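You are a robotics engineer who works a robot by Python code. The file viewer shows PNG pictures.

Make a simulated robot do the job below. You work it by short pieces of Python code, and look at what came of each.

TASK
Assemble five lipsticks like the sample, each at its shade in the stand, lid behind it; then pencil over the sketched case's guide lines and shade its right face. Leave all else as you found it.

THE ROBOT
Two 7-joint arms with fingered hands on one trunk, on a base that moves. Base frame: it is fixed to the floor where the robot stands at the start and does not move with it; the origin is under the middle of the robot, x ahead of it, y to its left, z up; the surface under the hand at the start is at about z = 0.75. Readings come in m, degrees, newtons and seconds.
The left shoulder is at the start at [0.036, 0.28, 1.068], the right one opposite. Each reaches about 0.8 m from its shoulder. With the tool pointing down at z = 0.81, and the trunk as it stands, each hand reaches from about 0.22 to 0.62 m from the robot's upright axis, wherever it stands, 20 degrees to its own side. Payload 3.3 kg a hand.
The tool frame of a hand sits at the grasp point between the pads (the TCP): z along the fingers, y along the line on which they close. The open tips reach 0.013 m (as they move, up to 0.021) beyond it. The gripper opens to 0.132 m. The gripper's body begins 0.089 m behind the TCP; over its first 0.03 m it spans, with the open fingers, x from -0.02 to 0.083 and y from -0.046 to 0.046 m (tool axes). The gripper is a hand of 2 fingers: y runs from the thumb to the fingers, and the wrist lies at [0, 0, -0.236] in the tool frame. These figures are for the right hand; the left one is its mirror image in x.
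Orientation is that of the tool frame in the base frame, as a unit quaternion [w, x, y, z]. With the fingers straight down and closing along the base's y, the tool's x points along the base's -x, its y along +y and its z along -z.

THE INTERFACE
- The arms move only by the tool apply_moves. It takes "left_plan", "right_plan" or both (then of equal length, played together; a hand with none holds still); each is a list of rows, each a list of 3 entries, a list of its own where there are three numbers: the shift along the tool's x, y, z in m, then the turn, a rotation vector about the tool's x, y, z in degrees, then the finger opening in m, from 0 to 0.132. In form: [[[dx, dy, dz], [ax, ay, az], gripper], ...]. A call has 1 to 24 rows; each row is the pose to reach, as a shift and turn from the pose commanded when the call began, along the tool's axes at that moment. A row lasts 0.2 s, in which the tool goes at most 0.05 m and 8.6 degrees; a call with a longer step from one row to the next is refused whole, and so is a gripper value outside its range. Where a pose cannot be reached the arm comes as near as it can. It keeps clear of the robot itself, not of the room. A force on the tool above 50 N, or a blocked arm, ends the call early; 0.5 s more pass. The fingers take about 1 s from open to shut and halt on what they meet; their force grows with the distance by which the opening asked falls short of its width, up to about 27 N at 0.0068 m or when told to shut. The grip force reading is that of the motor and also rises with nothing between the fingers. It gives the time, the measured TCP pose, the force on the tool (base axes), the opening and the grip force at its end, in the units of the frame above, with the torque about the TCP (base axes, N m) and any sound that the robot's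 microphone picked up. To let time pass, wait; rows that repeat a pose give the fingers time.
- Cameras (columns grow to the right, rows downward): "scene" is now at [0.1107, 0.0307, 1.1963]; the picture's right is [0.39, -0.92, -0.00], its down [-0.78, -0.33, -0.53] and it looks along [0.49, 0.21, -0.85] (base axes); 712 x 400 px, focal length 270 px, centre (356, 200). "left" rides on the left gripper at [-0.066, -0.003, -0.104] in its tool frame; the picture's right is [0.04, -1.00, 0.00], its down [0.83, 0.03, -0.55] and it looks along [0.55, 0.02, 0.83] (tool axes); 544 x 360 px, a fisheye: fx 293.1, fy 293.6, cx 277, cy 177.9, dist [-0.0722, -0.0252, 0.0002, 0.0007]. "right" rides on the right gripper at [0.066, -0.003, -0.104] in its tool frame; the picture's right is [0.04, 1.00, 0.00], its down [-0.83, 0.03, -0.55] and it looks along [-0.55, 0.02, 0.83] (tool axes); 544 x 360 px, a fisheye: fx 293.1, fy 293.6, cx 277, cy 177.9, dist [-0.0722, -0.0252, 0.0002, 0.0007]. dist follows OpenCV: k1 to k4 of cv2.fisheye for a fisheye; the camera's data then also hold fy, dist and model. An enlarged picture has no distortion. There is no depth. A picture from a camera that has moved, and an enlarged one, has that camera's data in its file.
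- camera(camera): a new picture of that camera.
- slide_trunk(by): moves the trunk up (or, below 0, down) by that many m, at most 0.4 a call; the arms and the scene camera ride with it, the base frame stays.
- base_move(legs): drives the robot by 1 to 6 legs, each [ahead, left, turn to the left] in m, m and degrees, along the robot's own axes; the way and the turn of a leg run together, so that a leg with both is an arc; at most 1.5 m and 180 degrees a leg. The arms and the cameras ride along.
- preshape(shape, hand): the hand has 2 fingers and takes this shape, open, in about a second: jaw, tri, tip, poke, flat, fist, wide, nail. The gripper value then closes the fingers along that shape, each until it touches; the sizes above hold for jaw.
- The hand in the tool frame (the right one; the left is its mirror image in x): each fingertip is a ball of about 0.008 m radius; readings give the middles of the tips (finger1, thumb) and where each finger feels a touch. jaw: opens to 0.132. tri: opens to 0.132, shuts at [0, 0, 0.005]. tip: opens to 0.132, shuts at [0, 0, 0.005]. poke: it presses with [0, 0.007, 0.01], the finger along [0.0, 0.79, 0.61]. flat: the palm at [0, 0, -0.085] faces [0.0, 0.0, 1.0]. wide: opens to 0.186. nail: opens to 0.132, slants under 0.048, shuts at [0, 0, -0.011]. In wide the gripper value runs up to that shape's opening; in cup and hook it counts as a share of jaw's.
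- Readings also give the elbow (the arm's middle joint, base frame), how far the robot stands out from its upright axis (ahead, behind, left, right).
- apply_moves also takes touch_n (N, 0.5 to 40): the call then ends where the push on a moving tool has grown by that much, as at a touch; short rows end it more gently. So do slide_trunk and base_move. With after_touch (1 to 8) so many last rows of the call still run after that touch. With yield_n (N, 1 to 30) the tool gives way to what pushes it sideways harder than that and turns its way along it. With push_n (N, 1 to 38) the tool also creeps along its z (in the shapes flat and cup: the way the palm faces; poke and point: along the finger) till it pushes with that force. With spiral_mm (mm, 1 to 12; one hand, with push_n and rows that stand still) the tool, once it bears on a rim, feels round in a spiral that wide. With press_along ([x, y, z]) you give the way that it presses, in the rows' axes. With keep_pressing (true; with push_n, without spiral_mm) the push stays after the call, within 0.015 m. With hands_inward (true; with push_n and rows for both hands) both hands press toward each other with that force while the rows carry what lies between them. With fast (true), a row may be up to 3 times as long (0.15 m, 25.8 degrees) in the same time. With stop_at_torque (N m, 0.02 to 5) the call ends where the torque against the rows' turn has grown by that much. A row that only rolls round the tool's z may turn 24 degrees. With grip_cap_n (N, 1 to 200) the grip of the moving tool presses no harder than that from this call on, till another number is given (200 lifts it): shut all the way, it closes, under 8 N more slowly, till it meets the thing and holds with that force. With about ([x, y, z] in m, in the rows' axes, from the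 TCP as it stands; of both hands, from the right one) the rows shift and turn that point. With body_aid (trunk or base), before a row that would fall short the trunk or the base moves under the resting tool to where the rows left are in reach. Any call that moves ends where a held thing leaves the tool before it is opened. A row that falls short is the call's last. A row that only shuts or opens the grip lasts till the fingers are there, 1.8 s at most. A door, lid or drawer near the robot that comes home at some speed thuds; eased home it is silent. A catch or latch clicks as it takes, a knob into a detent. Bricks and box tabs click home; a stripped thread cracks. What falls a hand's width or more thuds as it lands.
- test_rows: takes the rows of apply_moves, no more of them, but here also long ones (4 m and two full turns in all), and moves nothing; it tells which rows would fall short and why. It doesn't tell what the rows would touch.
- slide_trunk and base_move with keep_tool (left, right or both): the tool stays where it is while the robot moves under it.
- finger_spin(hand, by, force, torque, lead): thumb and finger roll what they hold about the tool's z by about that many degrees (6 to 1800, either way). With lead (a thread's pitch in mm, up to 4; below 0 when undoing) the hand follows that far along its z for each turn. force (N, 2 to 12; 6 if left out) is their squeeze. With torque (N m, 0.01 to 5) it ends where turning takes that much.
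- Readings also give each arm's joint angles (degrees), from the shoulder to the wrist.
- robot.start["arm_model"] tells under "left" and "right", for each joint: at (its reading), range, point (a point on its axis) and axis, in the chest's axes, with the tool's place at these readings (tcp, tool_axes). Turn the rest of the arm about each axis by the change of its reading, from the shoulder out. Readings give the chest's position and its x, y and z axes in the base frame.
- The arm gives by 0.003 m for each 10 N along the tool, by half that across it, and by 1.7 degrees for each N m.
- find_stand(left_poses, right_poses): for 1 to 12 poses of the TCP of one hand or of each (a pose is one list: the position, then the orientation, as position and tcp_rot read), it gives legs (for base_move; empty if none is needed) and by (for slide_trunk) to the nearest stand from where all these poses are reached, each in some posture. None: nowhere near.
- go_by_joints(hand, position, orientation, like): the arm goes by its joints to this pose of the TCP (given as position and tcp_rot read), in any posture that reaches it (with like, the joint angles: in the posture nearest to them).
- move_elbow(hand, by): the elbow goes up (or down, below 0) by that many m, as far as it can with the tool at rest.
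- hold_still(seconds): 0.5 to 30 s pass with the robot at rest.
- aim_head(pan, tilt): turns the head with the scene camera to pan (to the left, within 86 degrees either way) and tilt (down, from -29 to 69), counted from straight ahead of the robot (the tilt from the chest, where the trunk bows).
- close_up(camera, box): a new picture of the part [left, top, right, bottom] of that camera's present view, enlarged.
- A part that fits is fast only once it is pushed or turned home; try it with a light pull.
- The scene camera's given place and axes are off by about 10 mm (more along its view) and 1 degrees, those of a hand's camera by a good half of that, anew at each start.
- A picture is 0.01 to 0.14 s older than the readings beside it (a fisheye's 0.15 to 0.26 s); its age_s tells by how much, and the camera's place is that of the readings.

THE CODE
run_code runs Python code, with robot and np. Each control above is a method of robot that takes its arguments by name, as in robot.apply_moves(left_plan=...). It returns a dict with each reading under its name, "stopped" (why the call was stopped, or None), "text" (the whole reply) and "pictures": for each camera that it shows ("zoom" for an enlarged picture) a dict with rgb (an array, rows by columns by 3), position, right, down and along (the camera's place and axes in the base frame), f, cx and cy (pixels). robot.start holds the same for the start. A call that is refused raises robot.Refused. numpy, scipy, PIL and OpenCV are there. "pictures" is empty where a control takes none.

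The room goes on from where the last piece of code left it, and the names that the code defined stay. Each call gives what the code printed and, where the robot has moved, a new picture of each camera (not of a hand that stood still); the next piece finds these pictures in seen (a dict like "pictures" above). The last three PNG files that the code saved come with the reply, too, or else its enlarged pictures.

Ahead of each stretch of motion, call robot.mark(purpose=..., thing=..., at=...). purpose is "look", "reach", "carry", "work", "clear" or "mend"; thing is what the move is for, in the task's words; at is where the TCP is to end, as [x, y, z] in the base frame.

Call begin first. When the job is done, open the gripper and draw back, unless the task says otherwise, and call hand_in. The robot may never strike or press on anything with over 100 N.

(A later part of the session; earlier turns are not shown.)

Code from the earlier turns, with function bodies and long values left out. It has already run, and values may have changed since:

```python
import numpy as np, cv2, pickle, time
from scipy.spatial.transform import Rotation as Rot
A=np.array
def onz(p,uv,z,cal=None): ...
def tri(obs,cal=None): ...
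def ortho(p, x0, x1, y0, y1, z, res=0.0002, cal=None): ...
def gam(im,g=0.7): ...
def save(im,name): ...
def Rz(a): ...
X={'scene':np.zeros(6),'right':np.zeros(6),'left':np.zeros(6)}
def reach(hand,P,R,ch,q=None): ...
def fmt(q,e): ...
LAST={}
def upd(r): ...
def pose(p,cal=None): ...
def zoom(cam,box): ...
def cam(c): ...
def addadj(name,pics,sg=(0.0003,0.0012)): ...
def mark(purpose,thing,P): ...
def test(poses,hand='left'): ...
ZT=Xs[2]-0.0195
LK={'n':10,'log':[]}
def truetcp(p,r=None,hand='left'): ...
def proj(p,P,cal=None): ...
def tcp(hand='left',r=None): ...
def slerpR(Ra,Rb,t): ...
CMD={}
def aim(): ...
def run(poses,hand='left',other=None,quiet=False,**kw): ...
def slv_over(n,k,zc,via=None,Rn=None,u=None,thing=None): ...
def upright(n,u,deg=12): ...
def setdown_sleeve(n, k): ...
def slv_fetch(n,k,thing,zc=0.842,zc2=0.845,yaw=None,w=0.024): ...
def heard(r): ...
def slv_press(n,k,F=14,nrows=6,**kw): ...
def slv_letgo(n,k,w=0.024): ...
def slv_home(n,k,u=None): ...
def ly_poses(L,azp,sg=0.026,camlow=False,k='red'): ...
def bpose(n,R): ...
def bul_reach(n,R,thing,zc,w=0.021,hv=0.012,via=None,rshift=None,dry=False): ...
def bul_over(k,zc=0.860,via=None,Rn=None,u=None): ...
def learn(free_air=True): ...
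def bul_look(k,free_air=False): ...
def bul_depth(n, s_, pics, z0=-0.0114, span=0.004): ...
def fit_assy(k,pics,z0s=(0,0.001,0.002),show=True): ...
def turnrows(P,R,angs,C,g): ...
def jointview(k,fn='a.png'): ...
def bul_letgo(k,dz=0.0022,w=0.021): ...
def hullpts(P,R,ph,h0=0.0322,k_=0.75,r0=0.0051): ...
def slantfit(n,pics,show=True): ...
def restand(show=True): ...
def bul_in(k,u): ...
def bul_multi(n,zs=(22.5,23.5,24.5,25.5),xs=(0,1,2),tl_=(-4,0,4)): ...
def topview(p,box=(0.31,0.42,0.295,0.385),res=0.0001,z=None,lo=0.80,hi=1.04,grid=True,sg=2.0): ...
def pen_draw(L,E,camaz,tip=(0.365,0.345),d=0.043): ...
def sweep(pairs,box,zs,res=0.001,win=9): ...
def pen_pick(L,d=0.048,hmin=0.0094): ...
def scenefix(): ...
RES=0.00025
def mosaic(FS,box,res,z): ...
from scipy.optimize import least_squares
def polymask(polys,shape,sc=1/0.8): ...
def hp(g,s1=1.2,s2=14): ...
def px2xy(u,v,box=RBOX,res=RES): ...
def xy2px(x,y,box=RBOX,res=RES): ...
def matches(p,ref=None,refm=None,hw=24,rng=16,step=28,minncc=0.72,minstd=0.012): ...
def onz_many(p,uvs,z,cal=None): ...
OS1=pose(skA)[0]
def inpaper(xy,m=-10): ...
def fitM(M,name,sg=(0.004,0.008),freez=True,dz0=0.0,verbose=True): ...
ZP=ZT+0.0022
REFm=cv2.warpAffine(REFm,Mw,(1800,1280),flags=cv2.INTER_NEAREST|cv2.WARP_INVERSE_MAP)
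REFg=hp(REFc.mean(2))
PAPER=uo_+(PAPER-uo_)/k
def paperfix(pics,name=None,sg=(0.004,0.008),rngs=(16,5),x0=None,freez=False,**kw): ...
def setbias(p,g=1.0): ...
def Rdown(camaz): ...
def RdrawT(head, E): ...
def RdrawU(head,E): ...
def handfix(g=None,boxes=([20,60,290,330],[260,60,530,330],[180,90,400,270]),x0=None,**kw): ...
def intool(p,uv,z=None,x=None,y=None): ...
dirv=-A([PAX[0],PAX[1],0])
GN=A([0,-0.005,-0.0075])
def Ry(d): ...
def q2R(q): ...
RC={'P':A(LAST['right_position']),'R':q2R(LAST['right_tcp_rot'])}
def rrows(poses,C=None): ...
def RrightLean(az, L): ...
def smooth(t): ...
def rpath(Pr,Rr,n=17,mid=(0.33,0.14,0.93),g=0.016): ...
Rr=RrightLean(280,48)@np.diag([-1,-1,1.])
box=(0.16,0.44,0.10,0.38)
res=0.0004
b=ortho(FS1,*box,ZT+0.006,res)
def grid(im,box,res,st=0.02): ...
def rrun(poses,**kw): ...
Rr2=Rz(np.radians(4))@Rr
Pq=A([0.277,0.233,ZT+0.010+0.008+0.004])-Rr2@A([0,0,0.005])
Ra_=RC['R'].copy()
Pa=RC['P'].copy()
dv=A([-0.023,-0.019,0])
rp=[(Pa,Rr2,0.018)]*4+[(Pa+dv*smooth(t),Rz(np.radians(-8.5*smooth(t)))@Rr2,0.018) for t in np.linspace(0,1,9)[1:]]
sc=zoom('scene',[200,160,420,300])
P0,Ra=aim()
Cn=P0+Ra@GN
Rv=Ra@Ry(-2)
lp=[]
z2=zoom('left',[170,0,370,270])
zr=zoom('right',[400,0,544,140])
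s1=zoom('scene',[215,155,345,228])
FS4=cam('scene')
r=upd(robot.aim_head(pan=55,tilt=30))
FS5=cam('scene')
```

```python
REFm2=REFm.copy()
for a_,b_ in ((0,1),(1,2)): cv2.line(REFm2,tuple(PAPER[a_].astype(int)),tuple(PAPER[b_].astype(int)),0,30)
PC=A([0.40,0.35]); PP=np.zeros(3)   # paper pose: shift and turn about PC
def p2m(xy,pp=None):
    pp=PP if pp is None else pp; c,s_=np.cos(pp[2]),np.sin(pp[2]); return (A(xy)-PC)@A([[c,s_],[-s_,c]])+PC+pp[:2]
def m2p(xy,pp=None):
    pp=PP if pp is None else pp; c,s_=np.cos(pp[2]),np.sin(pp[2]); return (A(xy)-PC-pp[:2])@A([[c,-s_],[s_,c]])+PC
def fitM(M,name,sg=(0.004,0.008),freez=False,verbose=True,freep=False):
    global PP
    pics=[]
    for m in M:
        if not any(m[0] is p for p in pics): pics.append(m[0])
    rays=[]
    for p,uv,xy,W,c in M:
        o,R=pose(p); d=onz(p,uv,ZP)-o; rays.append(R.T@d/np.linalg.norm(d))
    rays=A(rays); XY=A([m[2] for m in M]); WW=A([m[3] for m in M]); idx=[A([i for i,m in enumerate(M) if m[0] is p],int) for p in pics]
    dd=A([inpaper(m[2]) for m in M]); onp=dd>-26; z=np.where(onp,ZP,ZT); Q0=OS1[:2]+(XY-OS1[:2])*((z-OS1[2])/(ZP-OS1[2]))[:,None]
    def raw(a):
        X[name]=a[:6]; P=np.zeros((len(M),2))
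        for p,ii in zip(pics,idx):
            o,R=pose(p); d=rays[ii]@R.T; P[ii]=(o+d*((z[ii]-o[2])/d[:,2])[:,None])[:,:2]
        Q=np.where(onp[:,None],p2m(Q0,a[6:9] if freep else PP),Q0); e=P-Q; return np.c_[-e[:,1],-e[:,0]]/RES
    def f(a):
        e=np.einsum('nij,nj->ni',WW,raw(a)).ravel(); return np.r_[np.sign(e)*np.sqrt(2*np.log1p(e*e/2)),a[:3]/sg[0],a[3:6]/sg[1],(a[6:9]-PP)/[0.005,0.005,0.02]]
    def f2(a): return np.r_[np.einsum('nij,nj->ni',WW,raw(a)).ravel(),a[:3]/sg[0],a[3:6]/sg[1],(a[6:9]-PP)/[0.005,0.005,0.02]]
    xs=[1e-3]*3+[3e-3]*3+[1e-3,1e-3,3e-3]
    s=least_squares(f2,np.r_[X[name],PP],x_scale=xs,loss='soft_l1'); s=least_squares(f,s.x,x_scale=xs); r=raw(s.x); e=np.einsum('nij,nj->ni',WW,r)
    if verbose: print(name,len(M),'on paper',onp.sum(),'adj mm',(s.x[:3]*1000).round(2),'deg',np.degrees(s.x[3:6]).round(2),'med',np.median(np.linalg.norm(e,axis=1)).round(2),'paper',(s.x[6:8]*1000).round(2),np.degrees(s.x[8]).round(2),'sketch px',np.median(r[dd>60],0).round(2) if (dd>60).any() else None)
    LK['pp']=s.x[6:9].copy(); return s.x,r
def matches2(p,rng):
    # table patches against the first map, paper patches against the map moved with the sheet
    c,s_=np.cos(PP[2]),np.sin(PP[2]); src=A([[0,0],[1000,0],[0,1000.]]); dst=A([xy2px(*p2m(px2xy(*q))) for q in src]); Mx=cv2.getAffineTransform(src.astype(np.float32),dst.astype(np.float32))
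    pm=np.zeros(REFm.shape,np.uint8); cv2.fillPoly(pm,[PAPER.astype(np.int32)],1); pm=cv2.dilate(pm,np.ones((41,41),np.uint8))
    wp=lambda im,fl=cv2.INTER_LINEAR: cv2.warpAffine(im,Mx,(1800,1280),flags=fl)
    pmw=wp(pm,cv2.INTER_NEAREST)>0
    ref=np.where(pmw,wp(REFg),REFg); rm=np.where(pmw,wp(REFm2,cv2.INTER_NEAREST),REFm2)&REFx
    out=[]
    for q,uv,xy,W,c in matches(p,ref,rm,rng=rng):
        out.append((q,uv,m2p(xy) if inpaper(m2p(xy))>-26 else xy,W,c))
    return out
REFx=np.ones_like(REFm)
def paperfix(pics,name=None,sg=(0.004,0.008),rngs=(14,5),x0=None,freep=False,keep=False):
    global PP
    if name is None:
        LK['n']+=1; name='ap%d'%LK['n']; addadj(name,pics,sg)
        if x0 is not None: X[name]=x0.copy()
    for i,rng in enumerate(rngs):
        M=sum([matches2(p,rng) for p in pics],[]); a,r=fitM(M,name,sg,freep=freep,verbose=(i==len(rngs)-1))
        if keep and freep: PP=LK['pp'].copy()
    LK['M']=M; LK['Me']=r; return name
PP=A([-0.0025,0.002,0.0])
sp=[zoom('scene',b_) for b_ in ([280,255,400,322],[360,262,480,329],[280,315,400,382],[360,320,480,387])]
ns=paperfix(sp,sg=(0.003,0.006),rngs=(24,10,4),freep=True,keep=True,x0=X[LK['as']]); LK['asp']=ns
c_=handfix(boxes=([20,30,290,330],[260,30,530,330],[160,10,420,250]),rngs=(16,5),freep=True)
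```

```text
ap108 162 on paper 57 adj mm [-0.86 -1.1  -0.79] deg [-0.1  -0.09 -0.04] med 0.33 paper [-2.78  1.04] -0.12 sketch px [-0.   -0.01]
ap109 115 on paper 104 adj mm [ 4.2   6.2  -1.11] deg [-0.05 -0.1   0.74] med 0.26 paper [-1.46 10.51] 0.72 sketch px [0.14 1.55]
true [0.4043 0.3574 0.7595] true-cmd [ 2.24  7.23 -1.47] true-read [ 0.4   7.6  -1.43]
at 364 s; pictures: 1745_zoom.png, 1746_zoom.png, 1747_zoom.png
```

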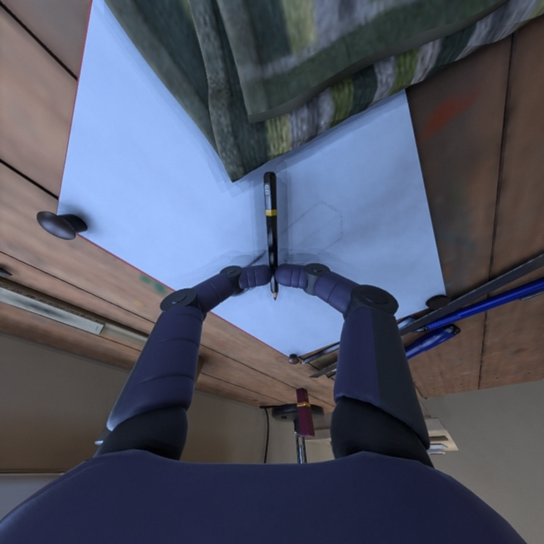

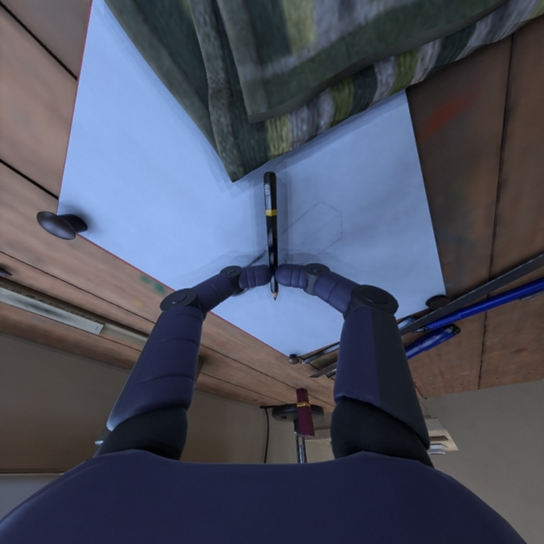

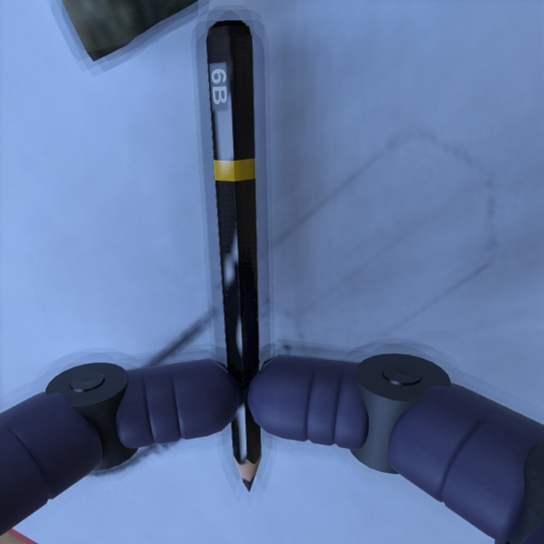

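```python
def handfix(g=None,boxes=([160,10,420,250],),x0=None,full=True,**kw):
    pics=([cam('left')] if full else [])+[zoom('left',b) for b in boxes]; c=pics[-1]
    prev=LK.get('ap'); nm=paperfix(pics,x0=(X[prev] if prev else None) if x0 is None else x0,**kw); LK['ap']=nm; LK['hp']=pics
    P,R=truetcp(c); print('true',P.round(4),'true-cmd',((P-CMD['P'])*1000).round(2),'true-read',((P-A(LAST['left_position']))*1000).round(2))
    if g: setbias(c,g)
    return c
c_=handfix(x0=X['ap107'],rngs=(10,5))
s5=zoom('scene',[330,295,448,361]); s5['adj']=LK['asp']
save(cv2.resize(gam(s5['rgb'],0.7),None,fx=2,fy=2,interpolation=cv2.INTER_CUBIC),'s5.png')
save(gam(c_['rgb'],0.7),'c.png')
```

```text
ap110 79 on paper 78 adj mm [ 1.51 -2.89 -1.17] deg [-0.   -0.35 -0.19] med 0.44 paper [-2.78  1.04] -0.12 sketch px [-0.06  0.15]
true [0.4028 0.3479 0.7596] true-cmd [ 0.72 -2.3  -1.35] true-read [-1.11 -1.93 -1.32]
at 364 s; pictures: s5.png, c.png
```

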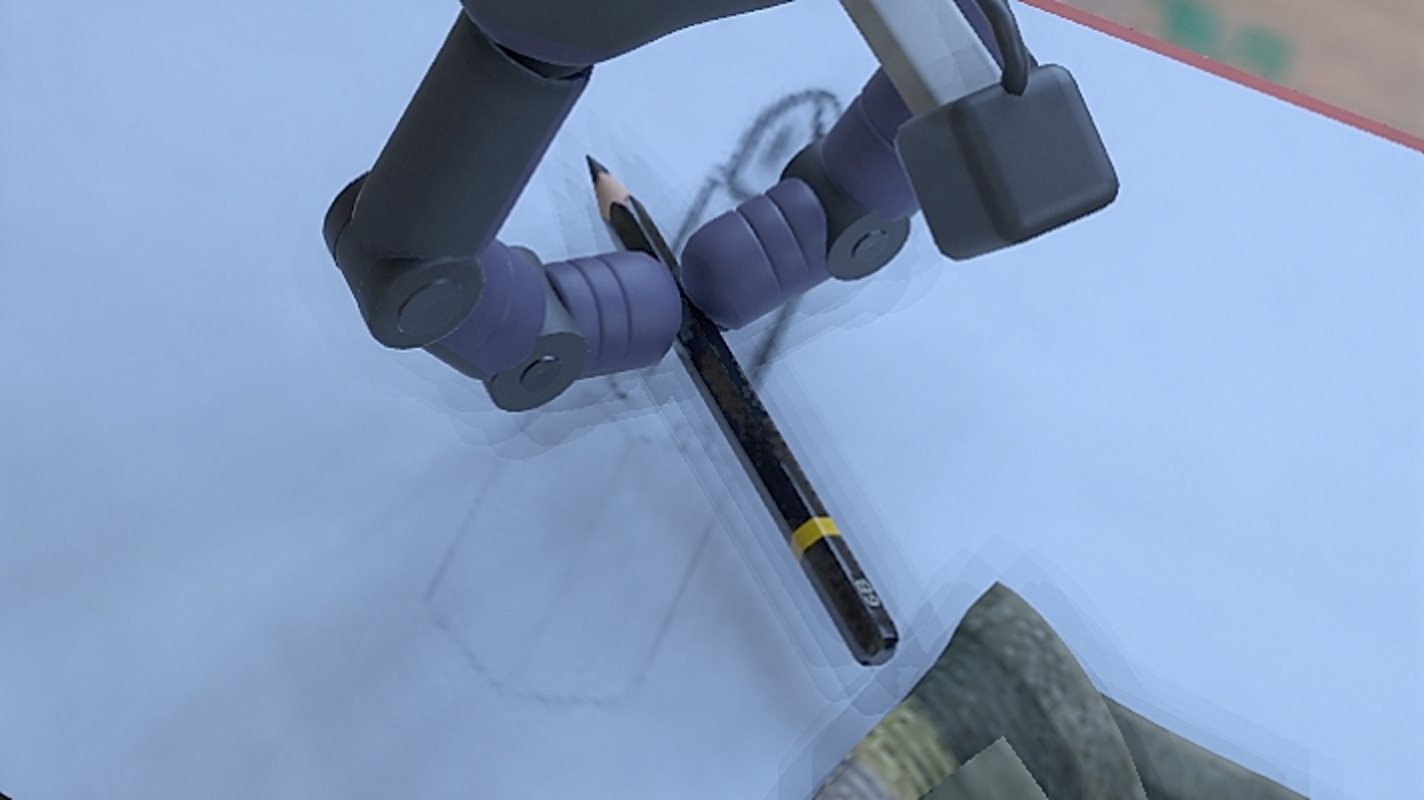

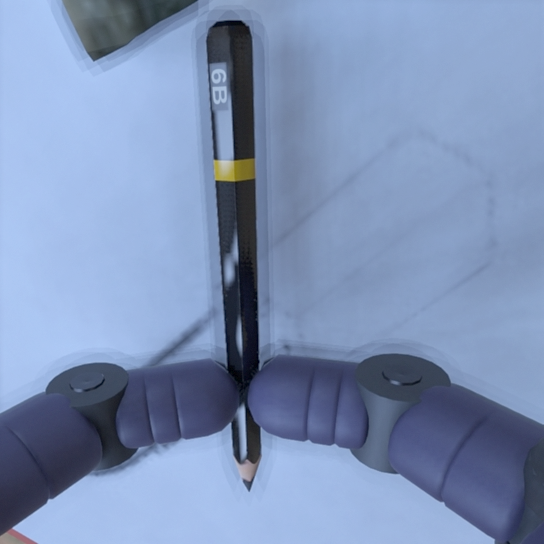

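```python
setbias(c_,0.5)
P,R=truetcp(c_)
tp=tri([(c_,(249,490.5)),(s5,(587/2,155/2))]); tr=tri([(c_,(229,23)),(s5,(877/2,649/2))]); tb=tri([(c_,(235,171)),(s5,(815/2,537/2))])
print(tp,tr,tb)
TIP=R.T@(tp[0]-P); REAR=R.T@(tr[0]-P); print(TIP*1000,REAR*1000,R.T@(tb[0]-P)*1000,np.linalg.norm(TIP-REAR))
ED=67; HD=-95
RDW=RdrawT(HD,ED)
START=A([0.3945,0.362,ZP+0.014])
def swing(n=16):
    P0,Ra=aim(); T0=P0+Ra@TIP; h0=np.degrees(np.arctan2(-Ra[1,0],-Ra[0,0])); out=[]
    for i in range(1,n+1):
        t=i/n; e=ED*smooth(t); hd=h0+((HD-h0+180)%360-180)*smooth(min(1,t*1.25))
        Rk=RdrawT(hd,e); T=T0+(START-T0)*smooth(t)+A([0,0,0.010*np.sin(np.pi*min(1,t*1.1))])
        out.append((T-Rk@TIP,Rk,0.0))
    return out
sw=swing(15)
print([round(float(np.degrees(Rot.from_matrix(a[1].T@b[1]).magnitude())),1) for a,b in zip(sw,sw[1:])])
print(test(sw))
q=np.radians(LAST['left_joint angles']); chn=(A(LAST['chest position']),A(LAST['chest axes']).T)
for P_,R_,g in sw[::2]:
    q,e,J=reach('left',P_,R_,chn,q); print(np.degrees(q).round(0),fmt(q,e),J[3].round(2),J[5].round(3),(P_+R_@REAR).round(3))
```

```text
true-cmd [ 0.72 -2.3  -1.35] [-0.01 -0.05 -0.17]
(array([0.4133, 0.3794, 0.7663]), [0.27, 0.27]) (array([0.3683, 0.2953, 0.7679]), [0.3, 0.3]) (array([0.3776, 0.3121, 0.7676]), [0.08, 0.08])
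[32.7782 -5.3021 -6.8301] [-62.5955  -6.0556  -8.0741] [-43.4023  -5.6177  -7.8578] 0.09538482708010428
[2.7, 4.2, 5.3, 6.2, 6.8, 7.1, 7.2, 7.0, 6.5, 5.8, 4.8, 3.7, 2.4, 0.9]
every row is in reach
left fingertips at the last pose, as now bent (base frame): [[0.404, 0.354, 0.799], [0.386, 0.356, 0.799]]
[ 115.   53. -115.  122.  -75.    6.  145.]   9 [0.34 0.54 1.11] [0.404 0.35  0.999] [0.368 0.294 0.771]
[ 113.   59. -112.  120.  -75.   10.  142.]   9 [0.33 0.56 1.1 ] [0.414 0.371 1.005] [0.372 0.291 0.786]
[ 108.   67. -104.  116.  -73.   16.  138.]  11 [0.3  0.59 1.08] [0.425 0.408 1.004] [0.378 0.289 0.805]
[ 97.  75. -94. 112. -69.  23. 133.]  15 [0.27 0.61 1.06] [0.43  0.455 0.991] [0.385 0.292 0.825]
[ 81.  83. -83. 109. -59.  32. 130.]  25 [0.24 0.63 1.05] [0.426 0.5   0.964] [0.39  0.3   0.841]
[ 65.  87. -76. 105. -44.  42. 128.]  39 [0.22 0.64 1.04] [0.419 0.534 0.929] [0.392 0.312 0.851]
[ 52.  87. -71. 100. -34.  51. 127.]  44 [0.22 0.64 1.04] [0.417 0.553 0.898] [0.391 0.322 0.854]
[ 44.  86. -65.  98. -31.  54. 127.]  45 [0.22 0.64 1.03] [0.417 0.559 0.886] [0.391 0.326 0.854]
at 364 s; pictures: scene
```

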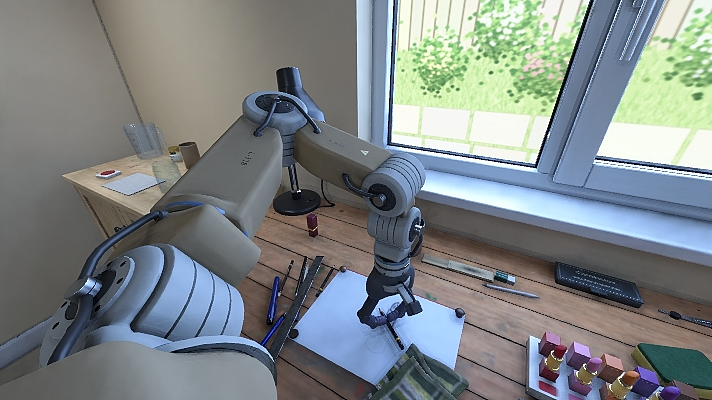

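```python
HD=-92; RDW=RdrawT(HD,ED); START=A([0.3945,0.366,ZP+0.012])
sw=swing(15); sw+= [sw[-1]]*2
RC['P'],RC['R']=A(LAST['right_position']),q2R(LAST['right_tcp_rot'])
rp=[(RC['P']+A([0,-0.004,0.028])*smooth(min(1,i/6)),RC['R'],0.018) for i in range(1,len(sw)+1)]
mark('carry','pencil',sw[-1][0])
r=run(sw,other=rrows(rp)); RC['P']=rp[-1][0].copy()
print({k:v for k,v in r.items() if k.startswith('left') or k.startswith('right')})
```

```text
t 367.1 P [0.3991 0.3467 0.7915] F [-0.7, -0.1, -0.2] mean [-0.4, -0.29, 0.17] w 0.0 gf 5.2 touch 2 | stopped: None ["right joints allow a turn about the tool's z of: [20.0, -320.0]"]
{'left_position': [0.3997, 0.3506, 0.7931], 'left_tcp_rot': [0.384, 0.6, 0.578, -0.398], 'left_contact_force': [-0.7, -0.1, -0.2], 'left_mean force': [-0.4, -0.29, 0.17], 'left_ft_torque': [-0.01, -0.02, 0.01], 'left_gripper_width': 0.0, 'left_gripper_force': 5.2, 'left_shape': 'nail', 'left_fingertips': [[0.0003, 0.0036, -0.0112], [-0.0002, -0.0133, -0.0116]], 'left_touch': [[-0.0005, -0.002, -0.0054], [-0.0003, -0.0071, -0.0068]], 'left_joint angles': [100.4, 89.3, -127.2, 100.8, -20.7, 53.3, 131.8], 'left_elbow': [0.2068, 0.6453, 1.0477], 'right_position': [0.2571, 0.2041, 0.7934], 'right_tcp_rot': [-0.302, 0.614, 0.676, 0.274], 'right_contact_force': [0.3, 0.0, -0.2], 'right_mean force': [-0.03, 0.42, -0.15], 'right_ft_torque': [0.01, -0.01, 0.0], 'right_gripper_width': 0.0162, 'right_gripper_force': 0.0, 'right_shape': 'jaw', 'right_fingertips': [[-0.0001, 0.0166, 0.0057], [0.0003, -0.0167, 0.0044]], 'right_joint angles': [79.4, 0.7, -86.3, 100.6, -49.3, -1.5, 161.9], 'right_elbow': [0.2258, -0.2166, 0.9868], "left joints allow a turn about the tool's z of": [300.0, -40.0], "right joints allow a turn about the tool's z of": [20.0, -320.0]}
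at 367 s; pictures: scene, right, left
```

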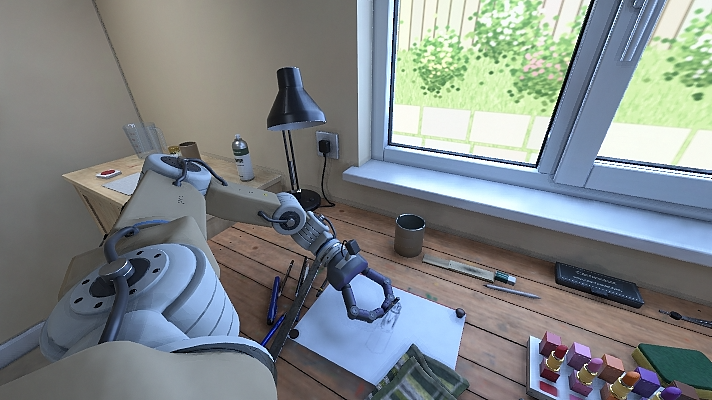

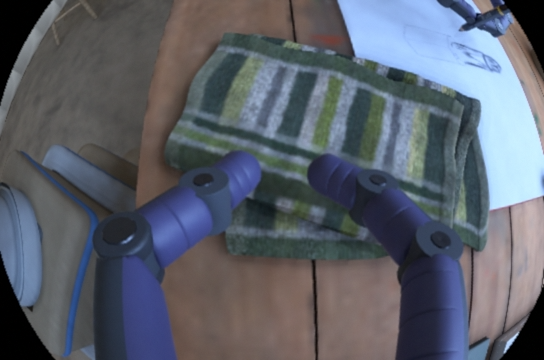

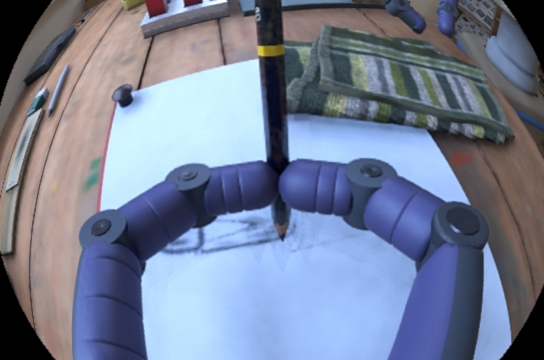

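```python
sp=[zoom('scene',b_) for b_ in ([280,255,400,322],[380,255,500,322],[280,315,400,382],[325,295,443,361])]
ns=paperfix(sp,sg=(0.003,0.006),rngs=(12,4),freep=True,keep=True,x0=X[LK['asp']]); LK['asp']=ns; s5=sp[-1]
c_=handfix(boxes=([160,150,400,300],),x0=np.zeros(6),rngs=(24,10,5))
rp_=[cam('right'),zoom('right',[395,5,505,90])]
nr=paperfix(rp_,rngs=(24,10,5)); LK['apr']=nr; zr=rp_[-1]
BX=(0.325,0.415,0.31,0.385)
save(np.hstack([topview(p,box=BX,res=0.000125)[0] for p in (s5,zr,c_)]),'tv.png')
save(np.hstack([gam(c_['rgb'],0.8),gam(zr['rgb'],0.8)]),'c.png')
save(cv2.resize(gam(s5['rgb'],0.8),None,fx=2,fy=2,interpolation=cv2.INTER_CUBIC),'s5.png')
```

```text
ap111 292 on paper 110 adj mm [-1.13 -0.17 -0.33] deg [-0.16 -0.09 -0.1 ] med 0.37 paper [-2.81  1.23] -0.2 sketch px [ 0.01 -0.03]
ap112 100 on paper 72 adj mm [ 1.87 -2.29 -1.43] deg [ 0.   -0.29 -0.01] med 0.57 paper [-2.81  1.23] -0.2 sketch px [-0.02  0.1 ]
true [0.3984 0.3477 0.791 ] true-cmd [-0.46 -1.64 -1.63] true-read [-1.32 -2.87 -2.07]
ap113 181 on paper 142 adj mm [ 1.03 -2.8  -1.35] deg [ 0.19  0.03 -0.31] med 0.59 paper [-2.81  1.23] -0.2 sketch px [-0.03 -0.06]
at 367 s; pictures: tv.png, c.png, s5.png
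```

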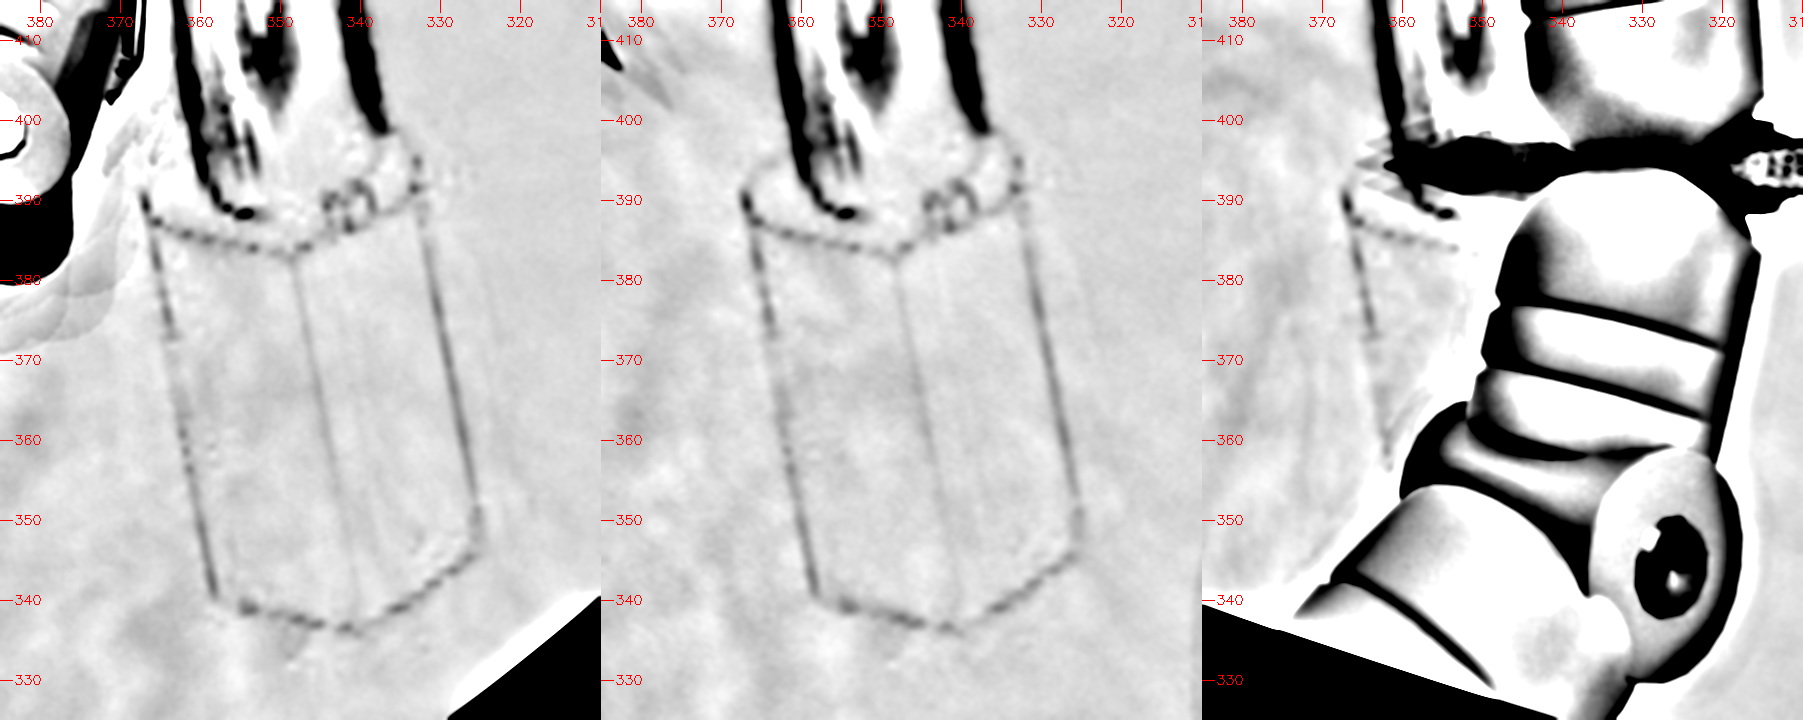

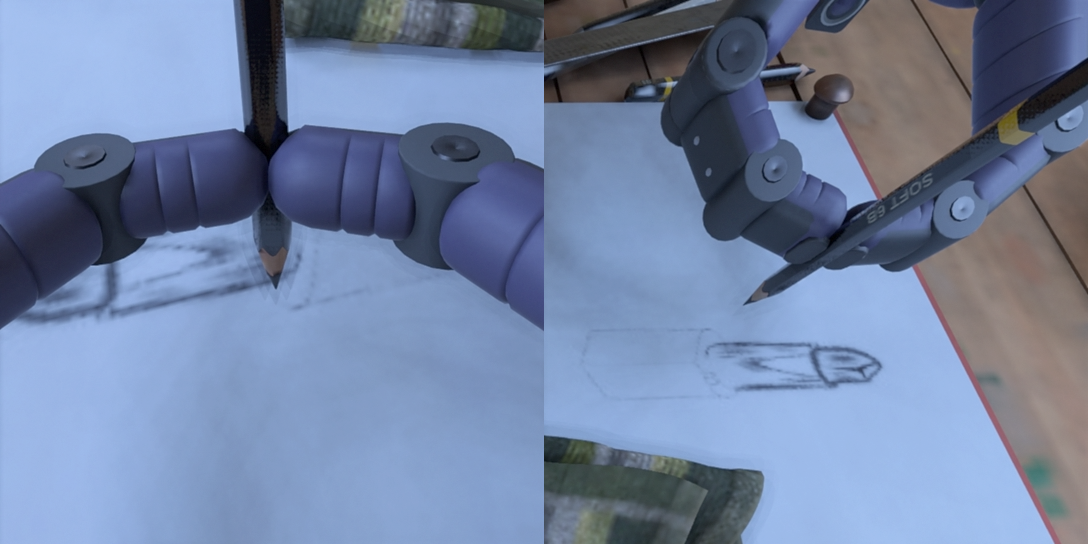

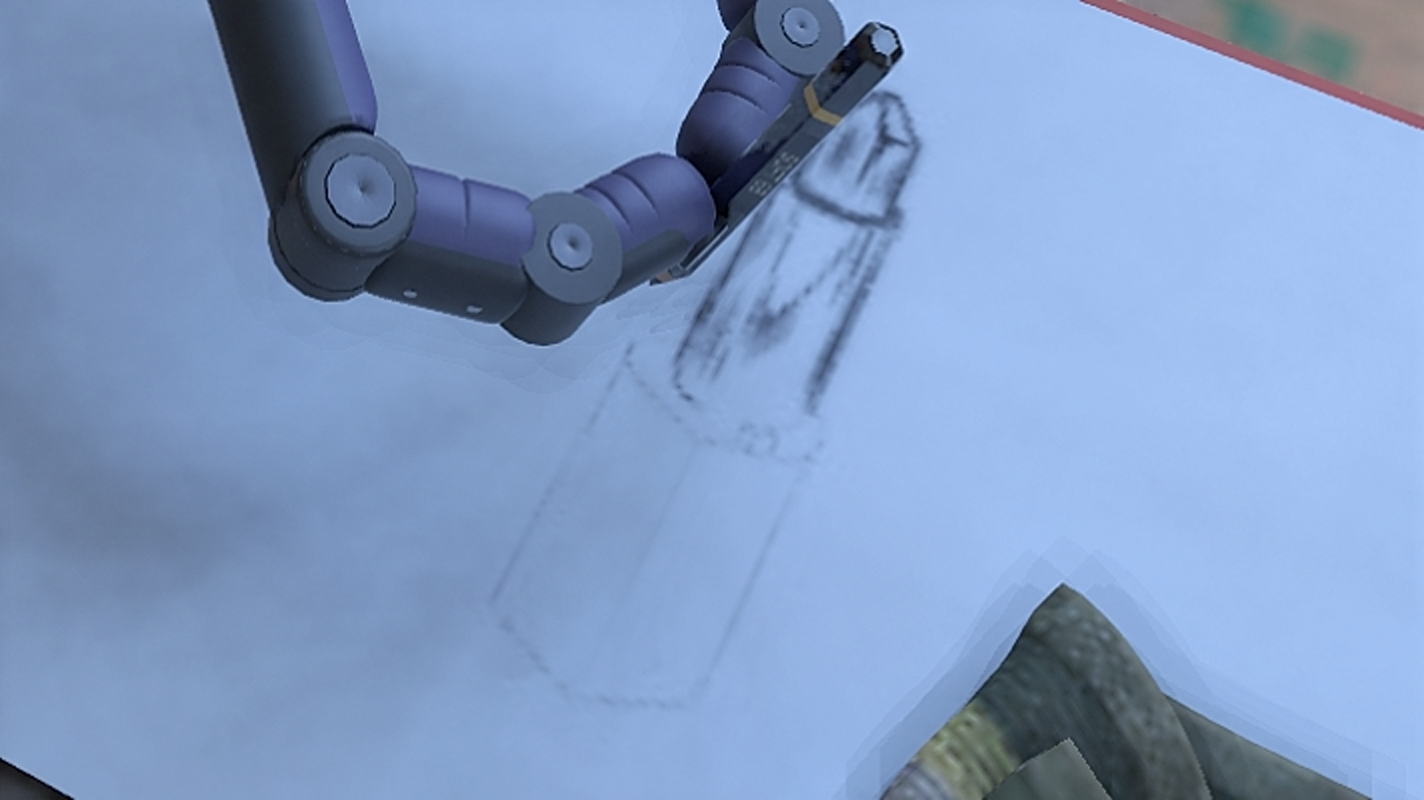

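```python
g1=zoom('right',[438,0,500,62]); g1['adj']=nr
zl=zoom('left',[245,150,315,250]); zl['adj']=LK['ap']
save(np.hstack([gam(g1['rgb'],0.55),gam(zl['rgb'],0.6)]),'g.png')
zt=zoom('left',[235,0,325,90]); zt['adj']=LK['ap']
P,R=truetcp(c_)
tp=tri([(c_,(276,290.5)),(zr,(742.5-544,306))]); print(tp,R.T@(tp[0]-P)*1000,(tp[0][2]-ZP)*1000)
FLf=LK['hp'][0]
tb=tri([(FLf,(270.5,51)),(zr,(1012-544,130))]); print(tb,R.T@(tb[0]-P)*1000)
```

```text
(array([0.3944, 0.3667, 0.7631]), [0.13, 0.13]) [33.0766 -4.8208 -6.3871] 11.118750045123193
(array([0.3933, 0.3349, 0.832 ]), [0.53, 0.53]) [-42.7869  -4.4335  -4.0301]
at 367 s; pictures: g.png
```

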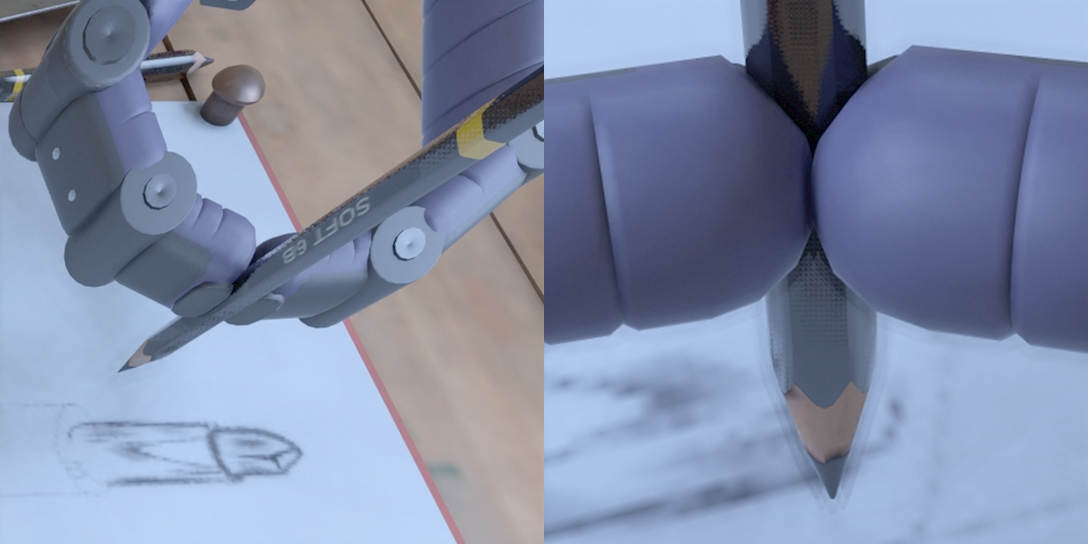

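```python
zr2=zoom('right',[398,18,462,72]); zr2['adj']=nr
BX=(0.328,0.408,0.315,0.375); RS=0.00008
def qview(p): return topview(p,box=BX,res=RS,sg=2.5)[1]
Q0=(qview(s5)+qview(zr2))/2
def show(q,lines=(),lo=0.84,hi=1.03,pts=()):
    out=np.repeat((np.clip((q-lo)/(hi-lo),0,1)*255).astype(np.uint8)[:,:,None],3,2).copy()
    f=lambda p:(int(round((BX[3]-p[1])/RS*16)),int(round((BX[1]-p[0])/RS*16)))
    for ln in lines:
        for a_,b_ in zip(ln,ln[1:]): cv2.line(out,f(a_),f(b_),(255,0,0),1,cv2.LINE_AA,4)
    for p in pts: cv2.circle(out,f(p),48,(0,160,0),1,cv2.LINE_AA,4)
    for x in np.arange(0.33,0.405,0.01): cv2.putText(out,'%d'%round(x*1000),(2,int((BX[1]-x)/RS)+4),0,0.45,(0,0,255),1)
    for y in np.arange(0.32,0.375,0.01): cv2.putText(out,'%d'%round(y*1000),(int((BX[3]-y)/RS)-14,14),0,0.45,(0,0,255),1)
    return out
V={k:A(v)/1000 for k,v in dict(LB=(396.0,362.2),L2=(393.0,365.3),L1=(390.3,366.9),TL=(387.5,366.2),BL=(340.2,358.0),BM=(336.1,340.2),BR=(346.3,325.0),TR=(391.2,332.6),R1=(395,332.8),RB=(398.8,334.6),TM=(382.9,348.3)).items()}
from scipy.ndimage import map_coordinates
def fitline(q,a,b,w=0.0014,t0=0.08,t1=0.92):
    d=(b-a)/np.linalg.norm(b-a); n=A([-d[1],d[0]]); best=None; ts=np.linspace(t0,t1,120)
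    for o1 in np.arange(-w,w,0.00005):
        for o2 in np.arange(-w,w,0.00005):
            P=a+np.outer(ts,b-a)+np.outer(o1+(o2-o1)*ts,n); v=map_coordinates(q,[(BX[1]-P[:,0])/RS,(BX[3]-P[:,1])/RS],order=1).mean()
            if best is None or v<best[0]: best=(v,o1,o2)
    return best
for a_,b_ in (('TL','BL'),('BL','BM'),('BM','BR'),('BR','TR'),('TR','TM'),('TM','TL'),('TM','BM')):
    v,o1,o2=fitline(Q0,V[a_],V[b_]); print(a_,b_,round(float(v),3),round(o1*1000,2),round(o2*1000,2))
GL=[[V[k] for k in ('LB','L2','L1','TL','BL','BM','BR','TR','R1','RB')],[V[k] for k in ('TL','TM','TR')],[V['TM'],V['BM']]]
save(np.hstack([show(Q0),show(Q0,GL)]),'gl.png')
```

```text
TL BL 0.955 -0.05 -0.45
BL BM 0.944 -0.3 -0.1
BM BR 0.949 -0.35 -0.15
BR TR 0.942 -0.55 0.65
TR TM 0.956 0.65 -0.65
TM TL 0.946 0.05 0.6
TM BM 0.981 -0.3 0.85
at 367 s; pictures: gl.png
```

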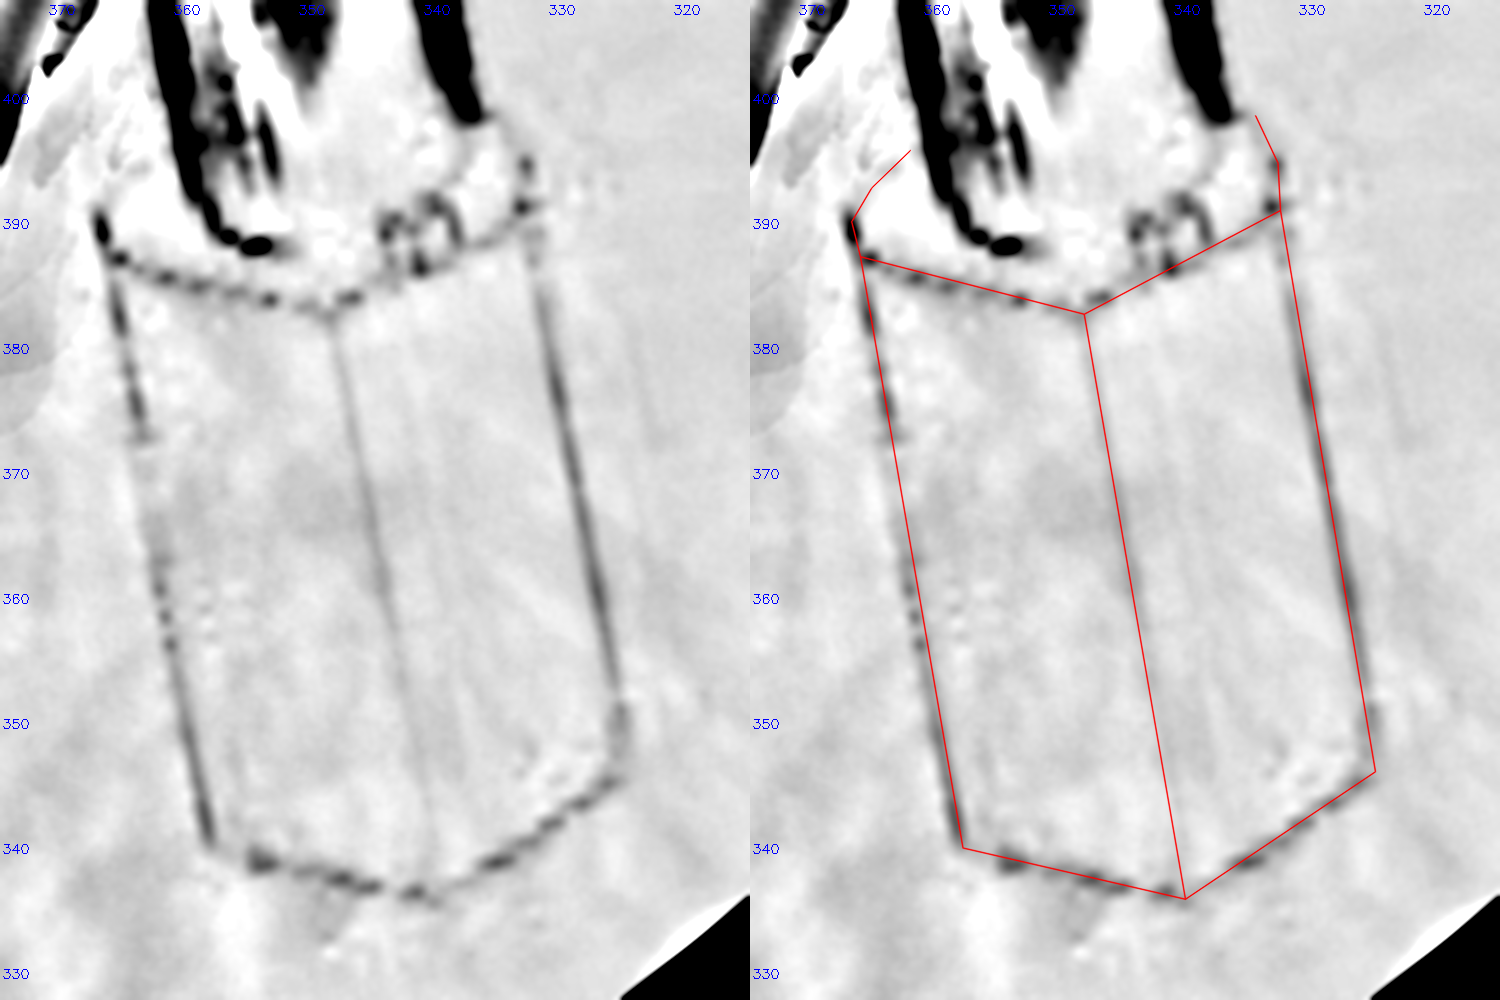

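```python
V.update({k:A(v)/1000 for k,v in dict(BL=(339.9,358.3),BM=(336.0,340.0),BR=(345.9,324.8),TR=(390.6,332.6),TM=(382.8,348.5),TL=(387.1,366.2),LB=(395.6,362.3),L2=(392.8,365.2)).items()})
GL=[[V[k] for k in ('LB','L2','L1','TL','BL','BM','BR','TR','R1','RB')],[V[k] for k in ('TL','TM','TR')],[V['TM'],V['BM']]]
print(X['b2'])
TIP=R.T@(tp[0]-P)
DR={'T':tp[0].copy(),'R':CMD['R'].copy()}
def drows(pts): return [[[float(v) for v in DR['R'].T@(A(p)-DR['T'])],[0.,0.,0.],0.0] for p in pts]
def dmove(pts,**kw):
    r=upd(robot.apply_moves(left_plan=drows(pts),**kw))
    if not r['stopped']: CMD['P']=CMD['P']+A(pts[-1])-DR['T']; DR['T']=A(pts[-1],float).copy()
    print('t',r['time'],'pos',r['left_position'],'F',r['left_contact_force'],'mean',r.get('left_mean force'),'tq',r['left_ft_torque'],'w',r['left_gripper_width'],r['left_gripper_force'],'tips',r['left_fingertips'],'touch',r.get('left_touch'),'| stopped',r['stopped'],heard(r))
    return r
def tcpof(xy,z=None): return A([xy[0],xy[1],ZP if z is None else z])-RDW@TIP
T0=DR['T'].copy(); S=A([*V['LB'],ZP]); pts=[]
for a,h_ in [(0.4,9.3),(0.85,6.5),(1,4),(1,2.4),(1,1.5),(1,0.9),(1,0.4),(1,0),(1,-0.4)]:
    p=T0+(S-T0)*a; p[2]=ZP+h_/1000; pts.append(p)
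mark('work','guide lines',tcpof(V['LB']))
r=dmove(pts+[pts[-1]]*2,touch_n=1.8)
def rview(): 
    p=zoom('right',[398,8,470,76]); p['adj']=LK['apr']; return p
zr3=rview(); zl=zoom('left',[245,150,315,250]); g2=zoom('right',[420,0,500,62]); g2['adj']=nr
save(np.hstack([gam(zr3['rgb'],0.7),gam(g2['rgb'],0.6),gam(zl['rgb'],0.6)]),'g.png')
print(proj(zr3,[S]))
```

```text
[-0.0001  0.0001  0.0033]
t 369.5 pos [0.4008, 0.3437, 0.78] F [0.0, -0.3, 0.2] mean [0.03, -0.13, 0.28] tq [-0.02, -0.01, -0.03] w 0.0 4.5 tips [[0.0003, 0.0036, -0.0112], [-0.0002, -0.0133, -0.0116]] touch [[-0.0001, -0.0013, -0.0047], [-0.0005, -0.0076, -0.0074]] | stopped None []
[[334.3201 299.2672]]
at 370 s; pictures: scene, left, g.png
```

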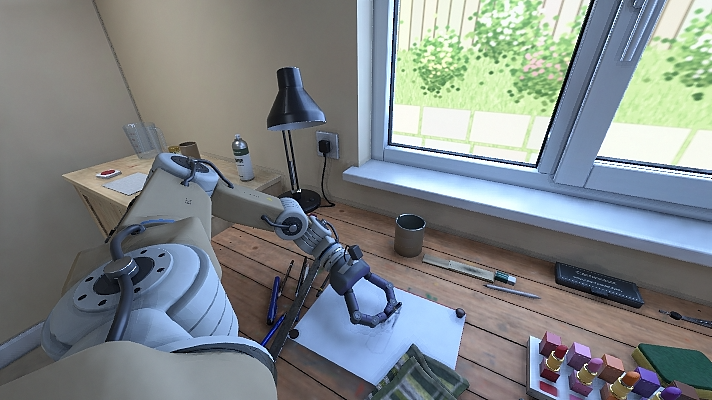

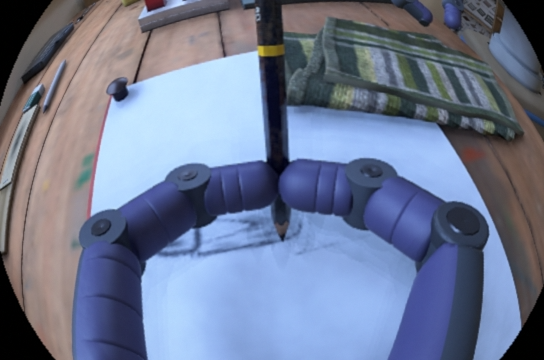

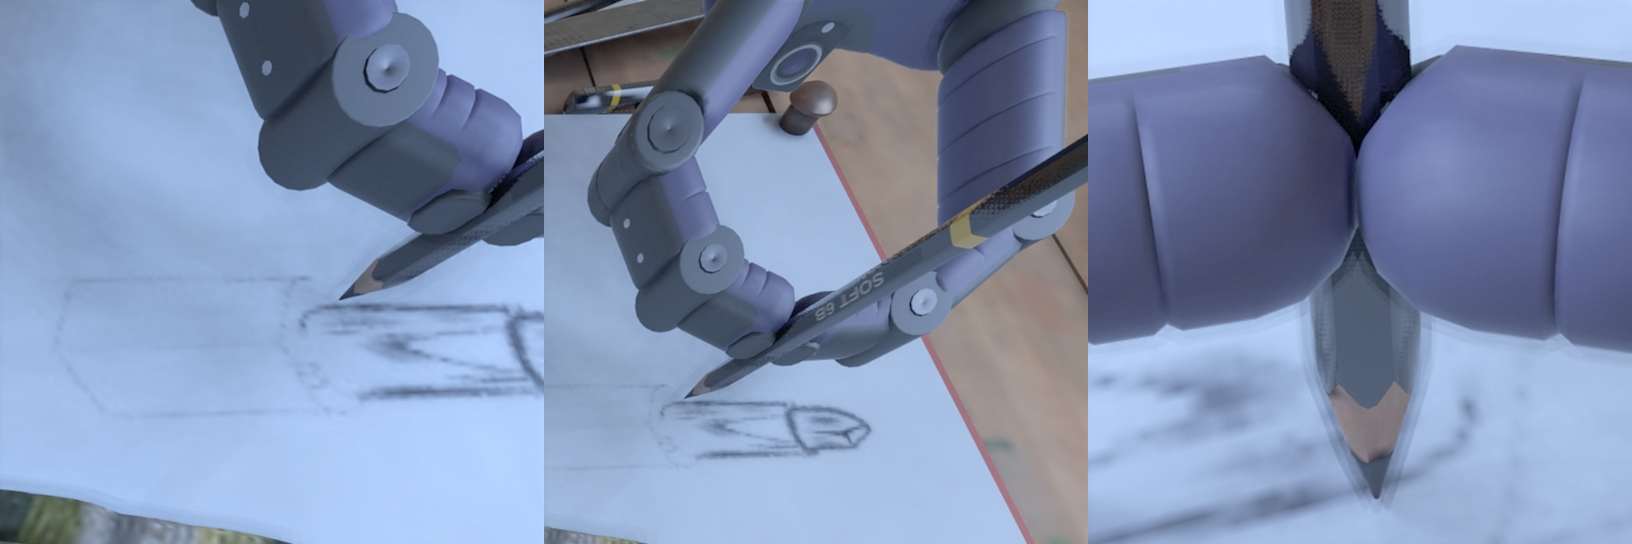

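```python
def findtip(p,guess,rad=14,dirn=None):
    # the far end of the dark lead near the guess, along the pencil's direction in the picture
    g=p['rgb'].astype(np.float32).mean(2); u,v=[int(round(a)) for a in guess]; sub=g[v-rad:v+rad+1,u-rad:u+rad+1]; bg=np.percentile(sub,80); lo=sub.min()
    m=sub<lo+0.45*(bg-lo); yy,xx=np.nonzero(m); s_=(xx-rad)*dirn[0]+(yy-rad)*dirn[1]; k=s_>s_.max()-1.2
    return A([u-rad+xx[k].mean(),v-rad+yy[k].mean()])+0.7*A(dirn)
def tipfix(refit=True,show_=True):
    c=handfix(boxes=([160,150,400,300],),rngs=(10,4)); P,R=truetcp(c)
    zl=zoom('left',[245,190,315,260]); zl['adj']=LK['ap']; zr=rview()
    out=[]
    for p,rad in ((zl,22),(zr,12)):
        a,b=proj(p,[P+R@TIP,P+R@(TIP-[0.01,0,0])]); d=(a-b)/np.linalg.norm(a-b); out.append((p,findtip(p,a,rad,d)))
    T,e=tri(out); print('tip',(T*1000).round(2),'h',round((T[2]-ZP)*1000,2),'err',e,'in tool',(R.T@(T-P)*1000).round(2),'on paper L',(onz(*out[0],ZP)[:2]*1000).round(2),'R',(onz(*out[1],ZP)[:2]*1000).round(2),'meant',(DR['T'][:2]*1000).round(2))
    if show_:
        ims=[]
        for p,uv in out:
            u,v=[int(round(a)) for a in uv]; im=cv2.resize(gam(p['rgb'],0.7)[v-45:v+45,u-45:u+45],None,fx=6,fy=6,interpolation=cv2.INTER_CUBIC).copy()
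            cv2.circle(im,(int((uv[0]-u+45.5)*6),int((uv[1]-v+45.5)*6)),5,(255,0,0),1); ims.append(im)
        save(np.hstack(ims),'tip.png')
    LK['zl'],LK['zr']=zl,zr; LK['out']=out
    return T,P,R
T,P,R=tipfix()
```

```text
ap114 91 on paper 66 adj mm [ 2.22 -1.51 -0.73] deg [ 0.06 -0.25 -0.03] med 0.49 paper [-2.81  1.23] -0.2 sketch px [ 0.01 -0.04]
true [0.4003 0.3427 0.78  ] true-cmd [ 0.2  -2.29 -1.17] true-read [-0.53 -1.04 -0.04]
tip [396.27 361.05 751.26] h -0.68 err [0.12, 0.12] in tool [33.52 -4.78 -5.57] on paper L [396.17 361.38] R [395.73 360.17] meant [395.6 362.3]
at 370 s; pictures: tip.png
```

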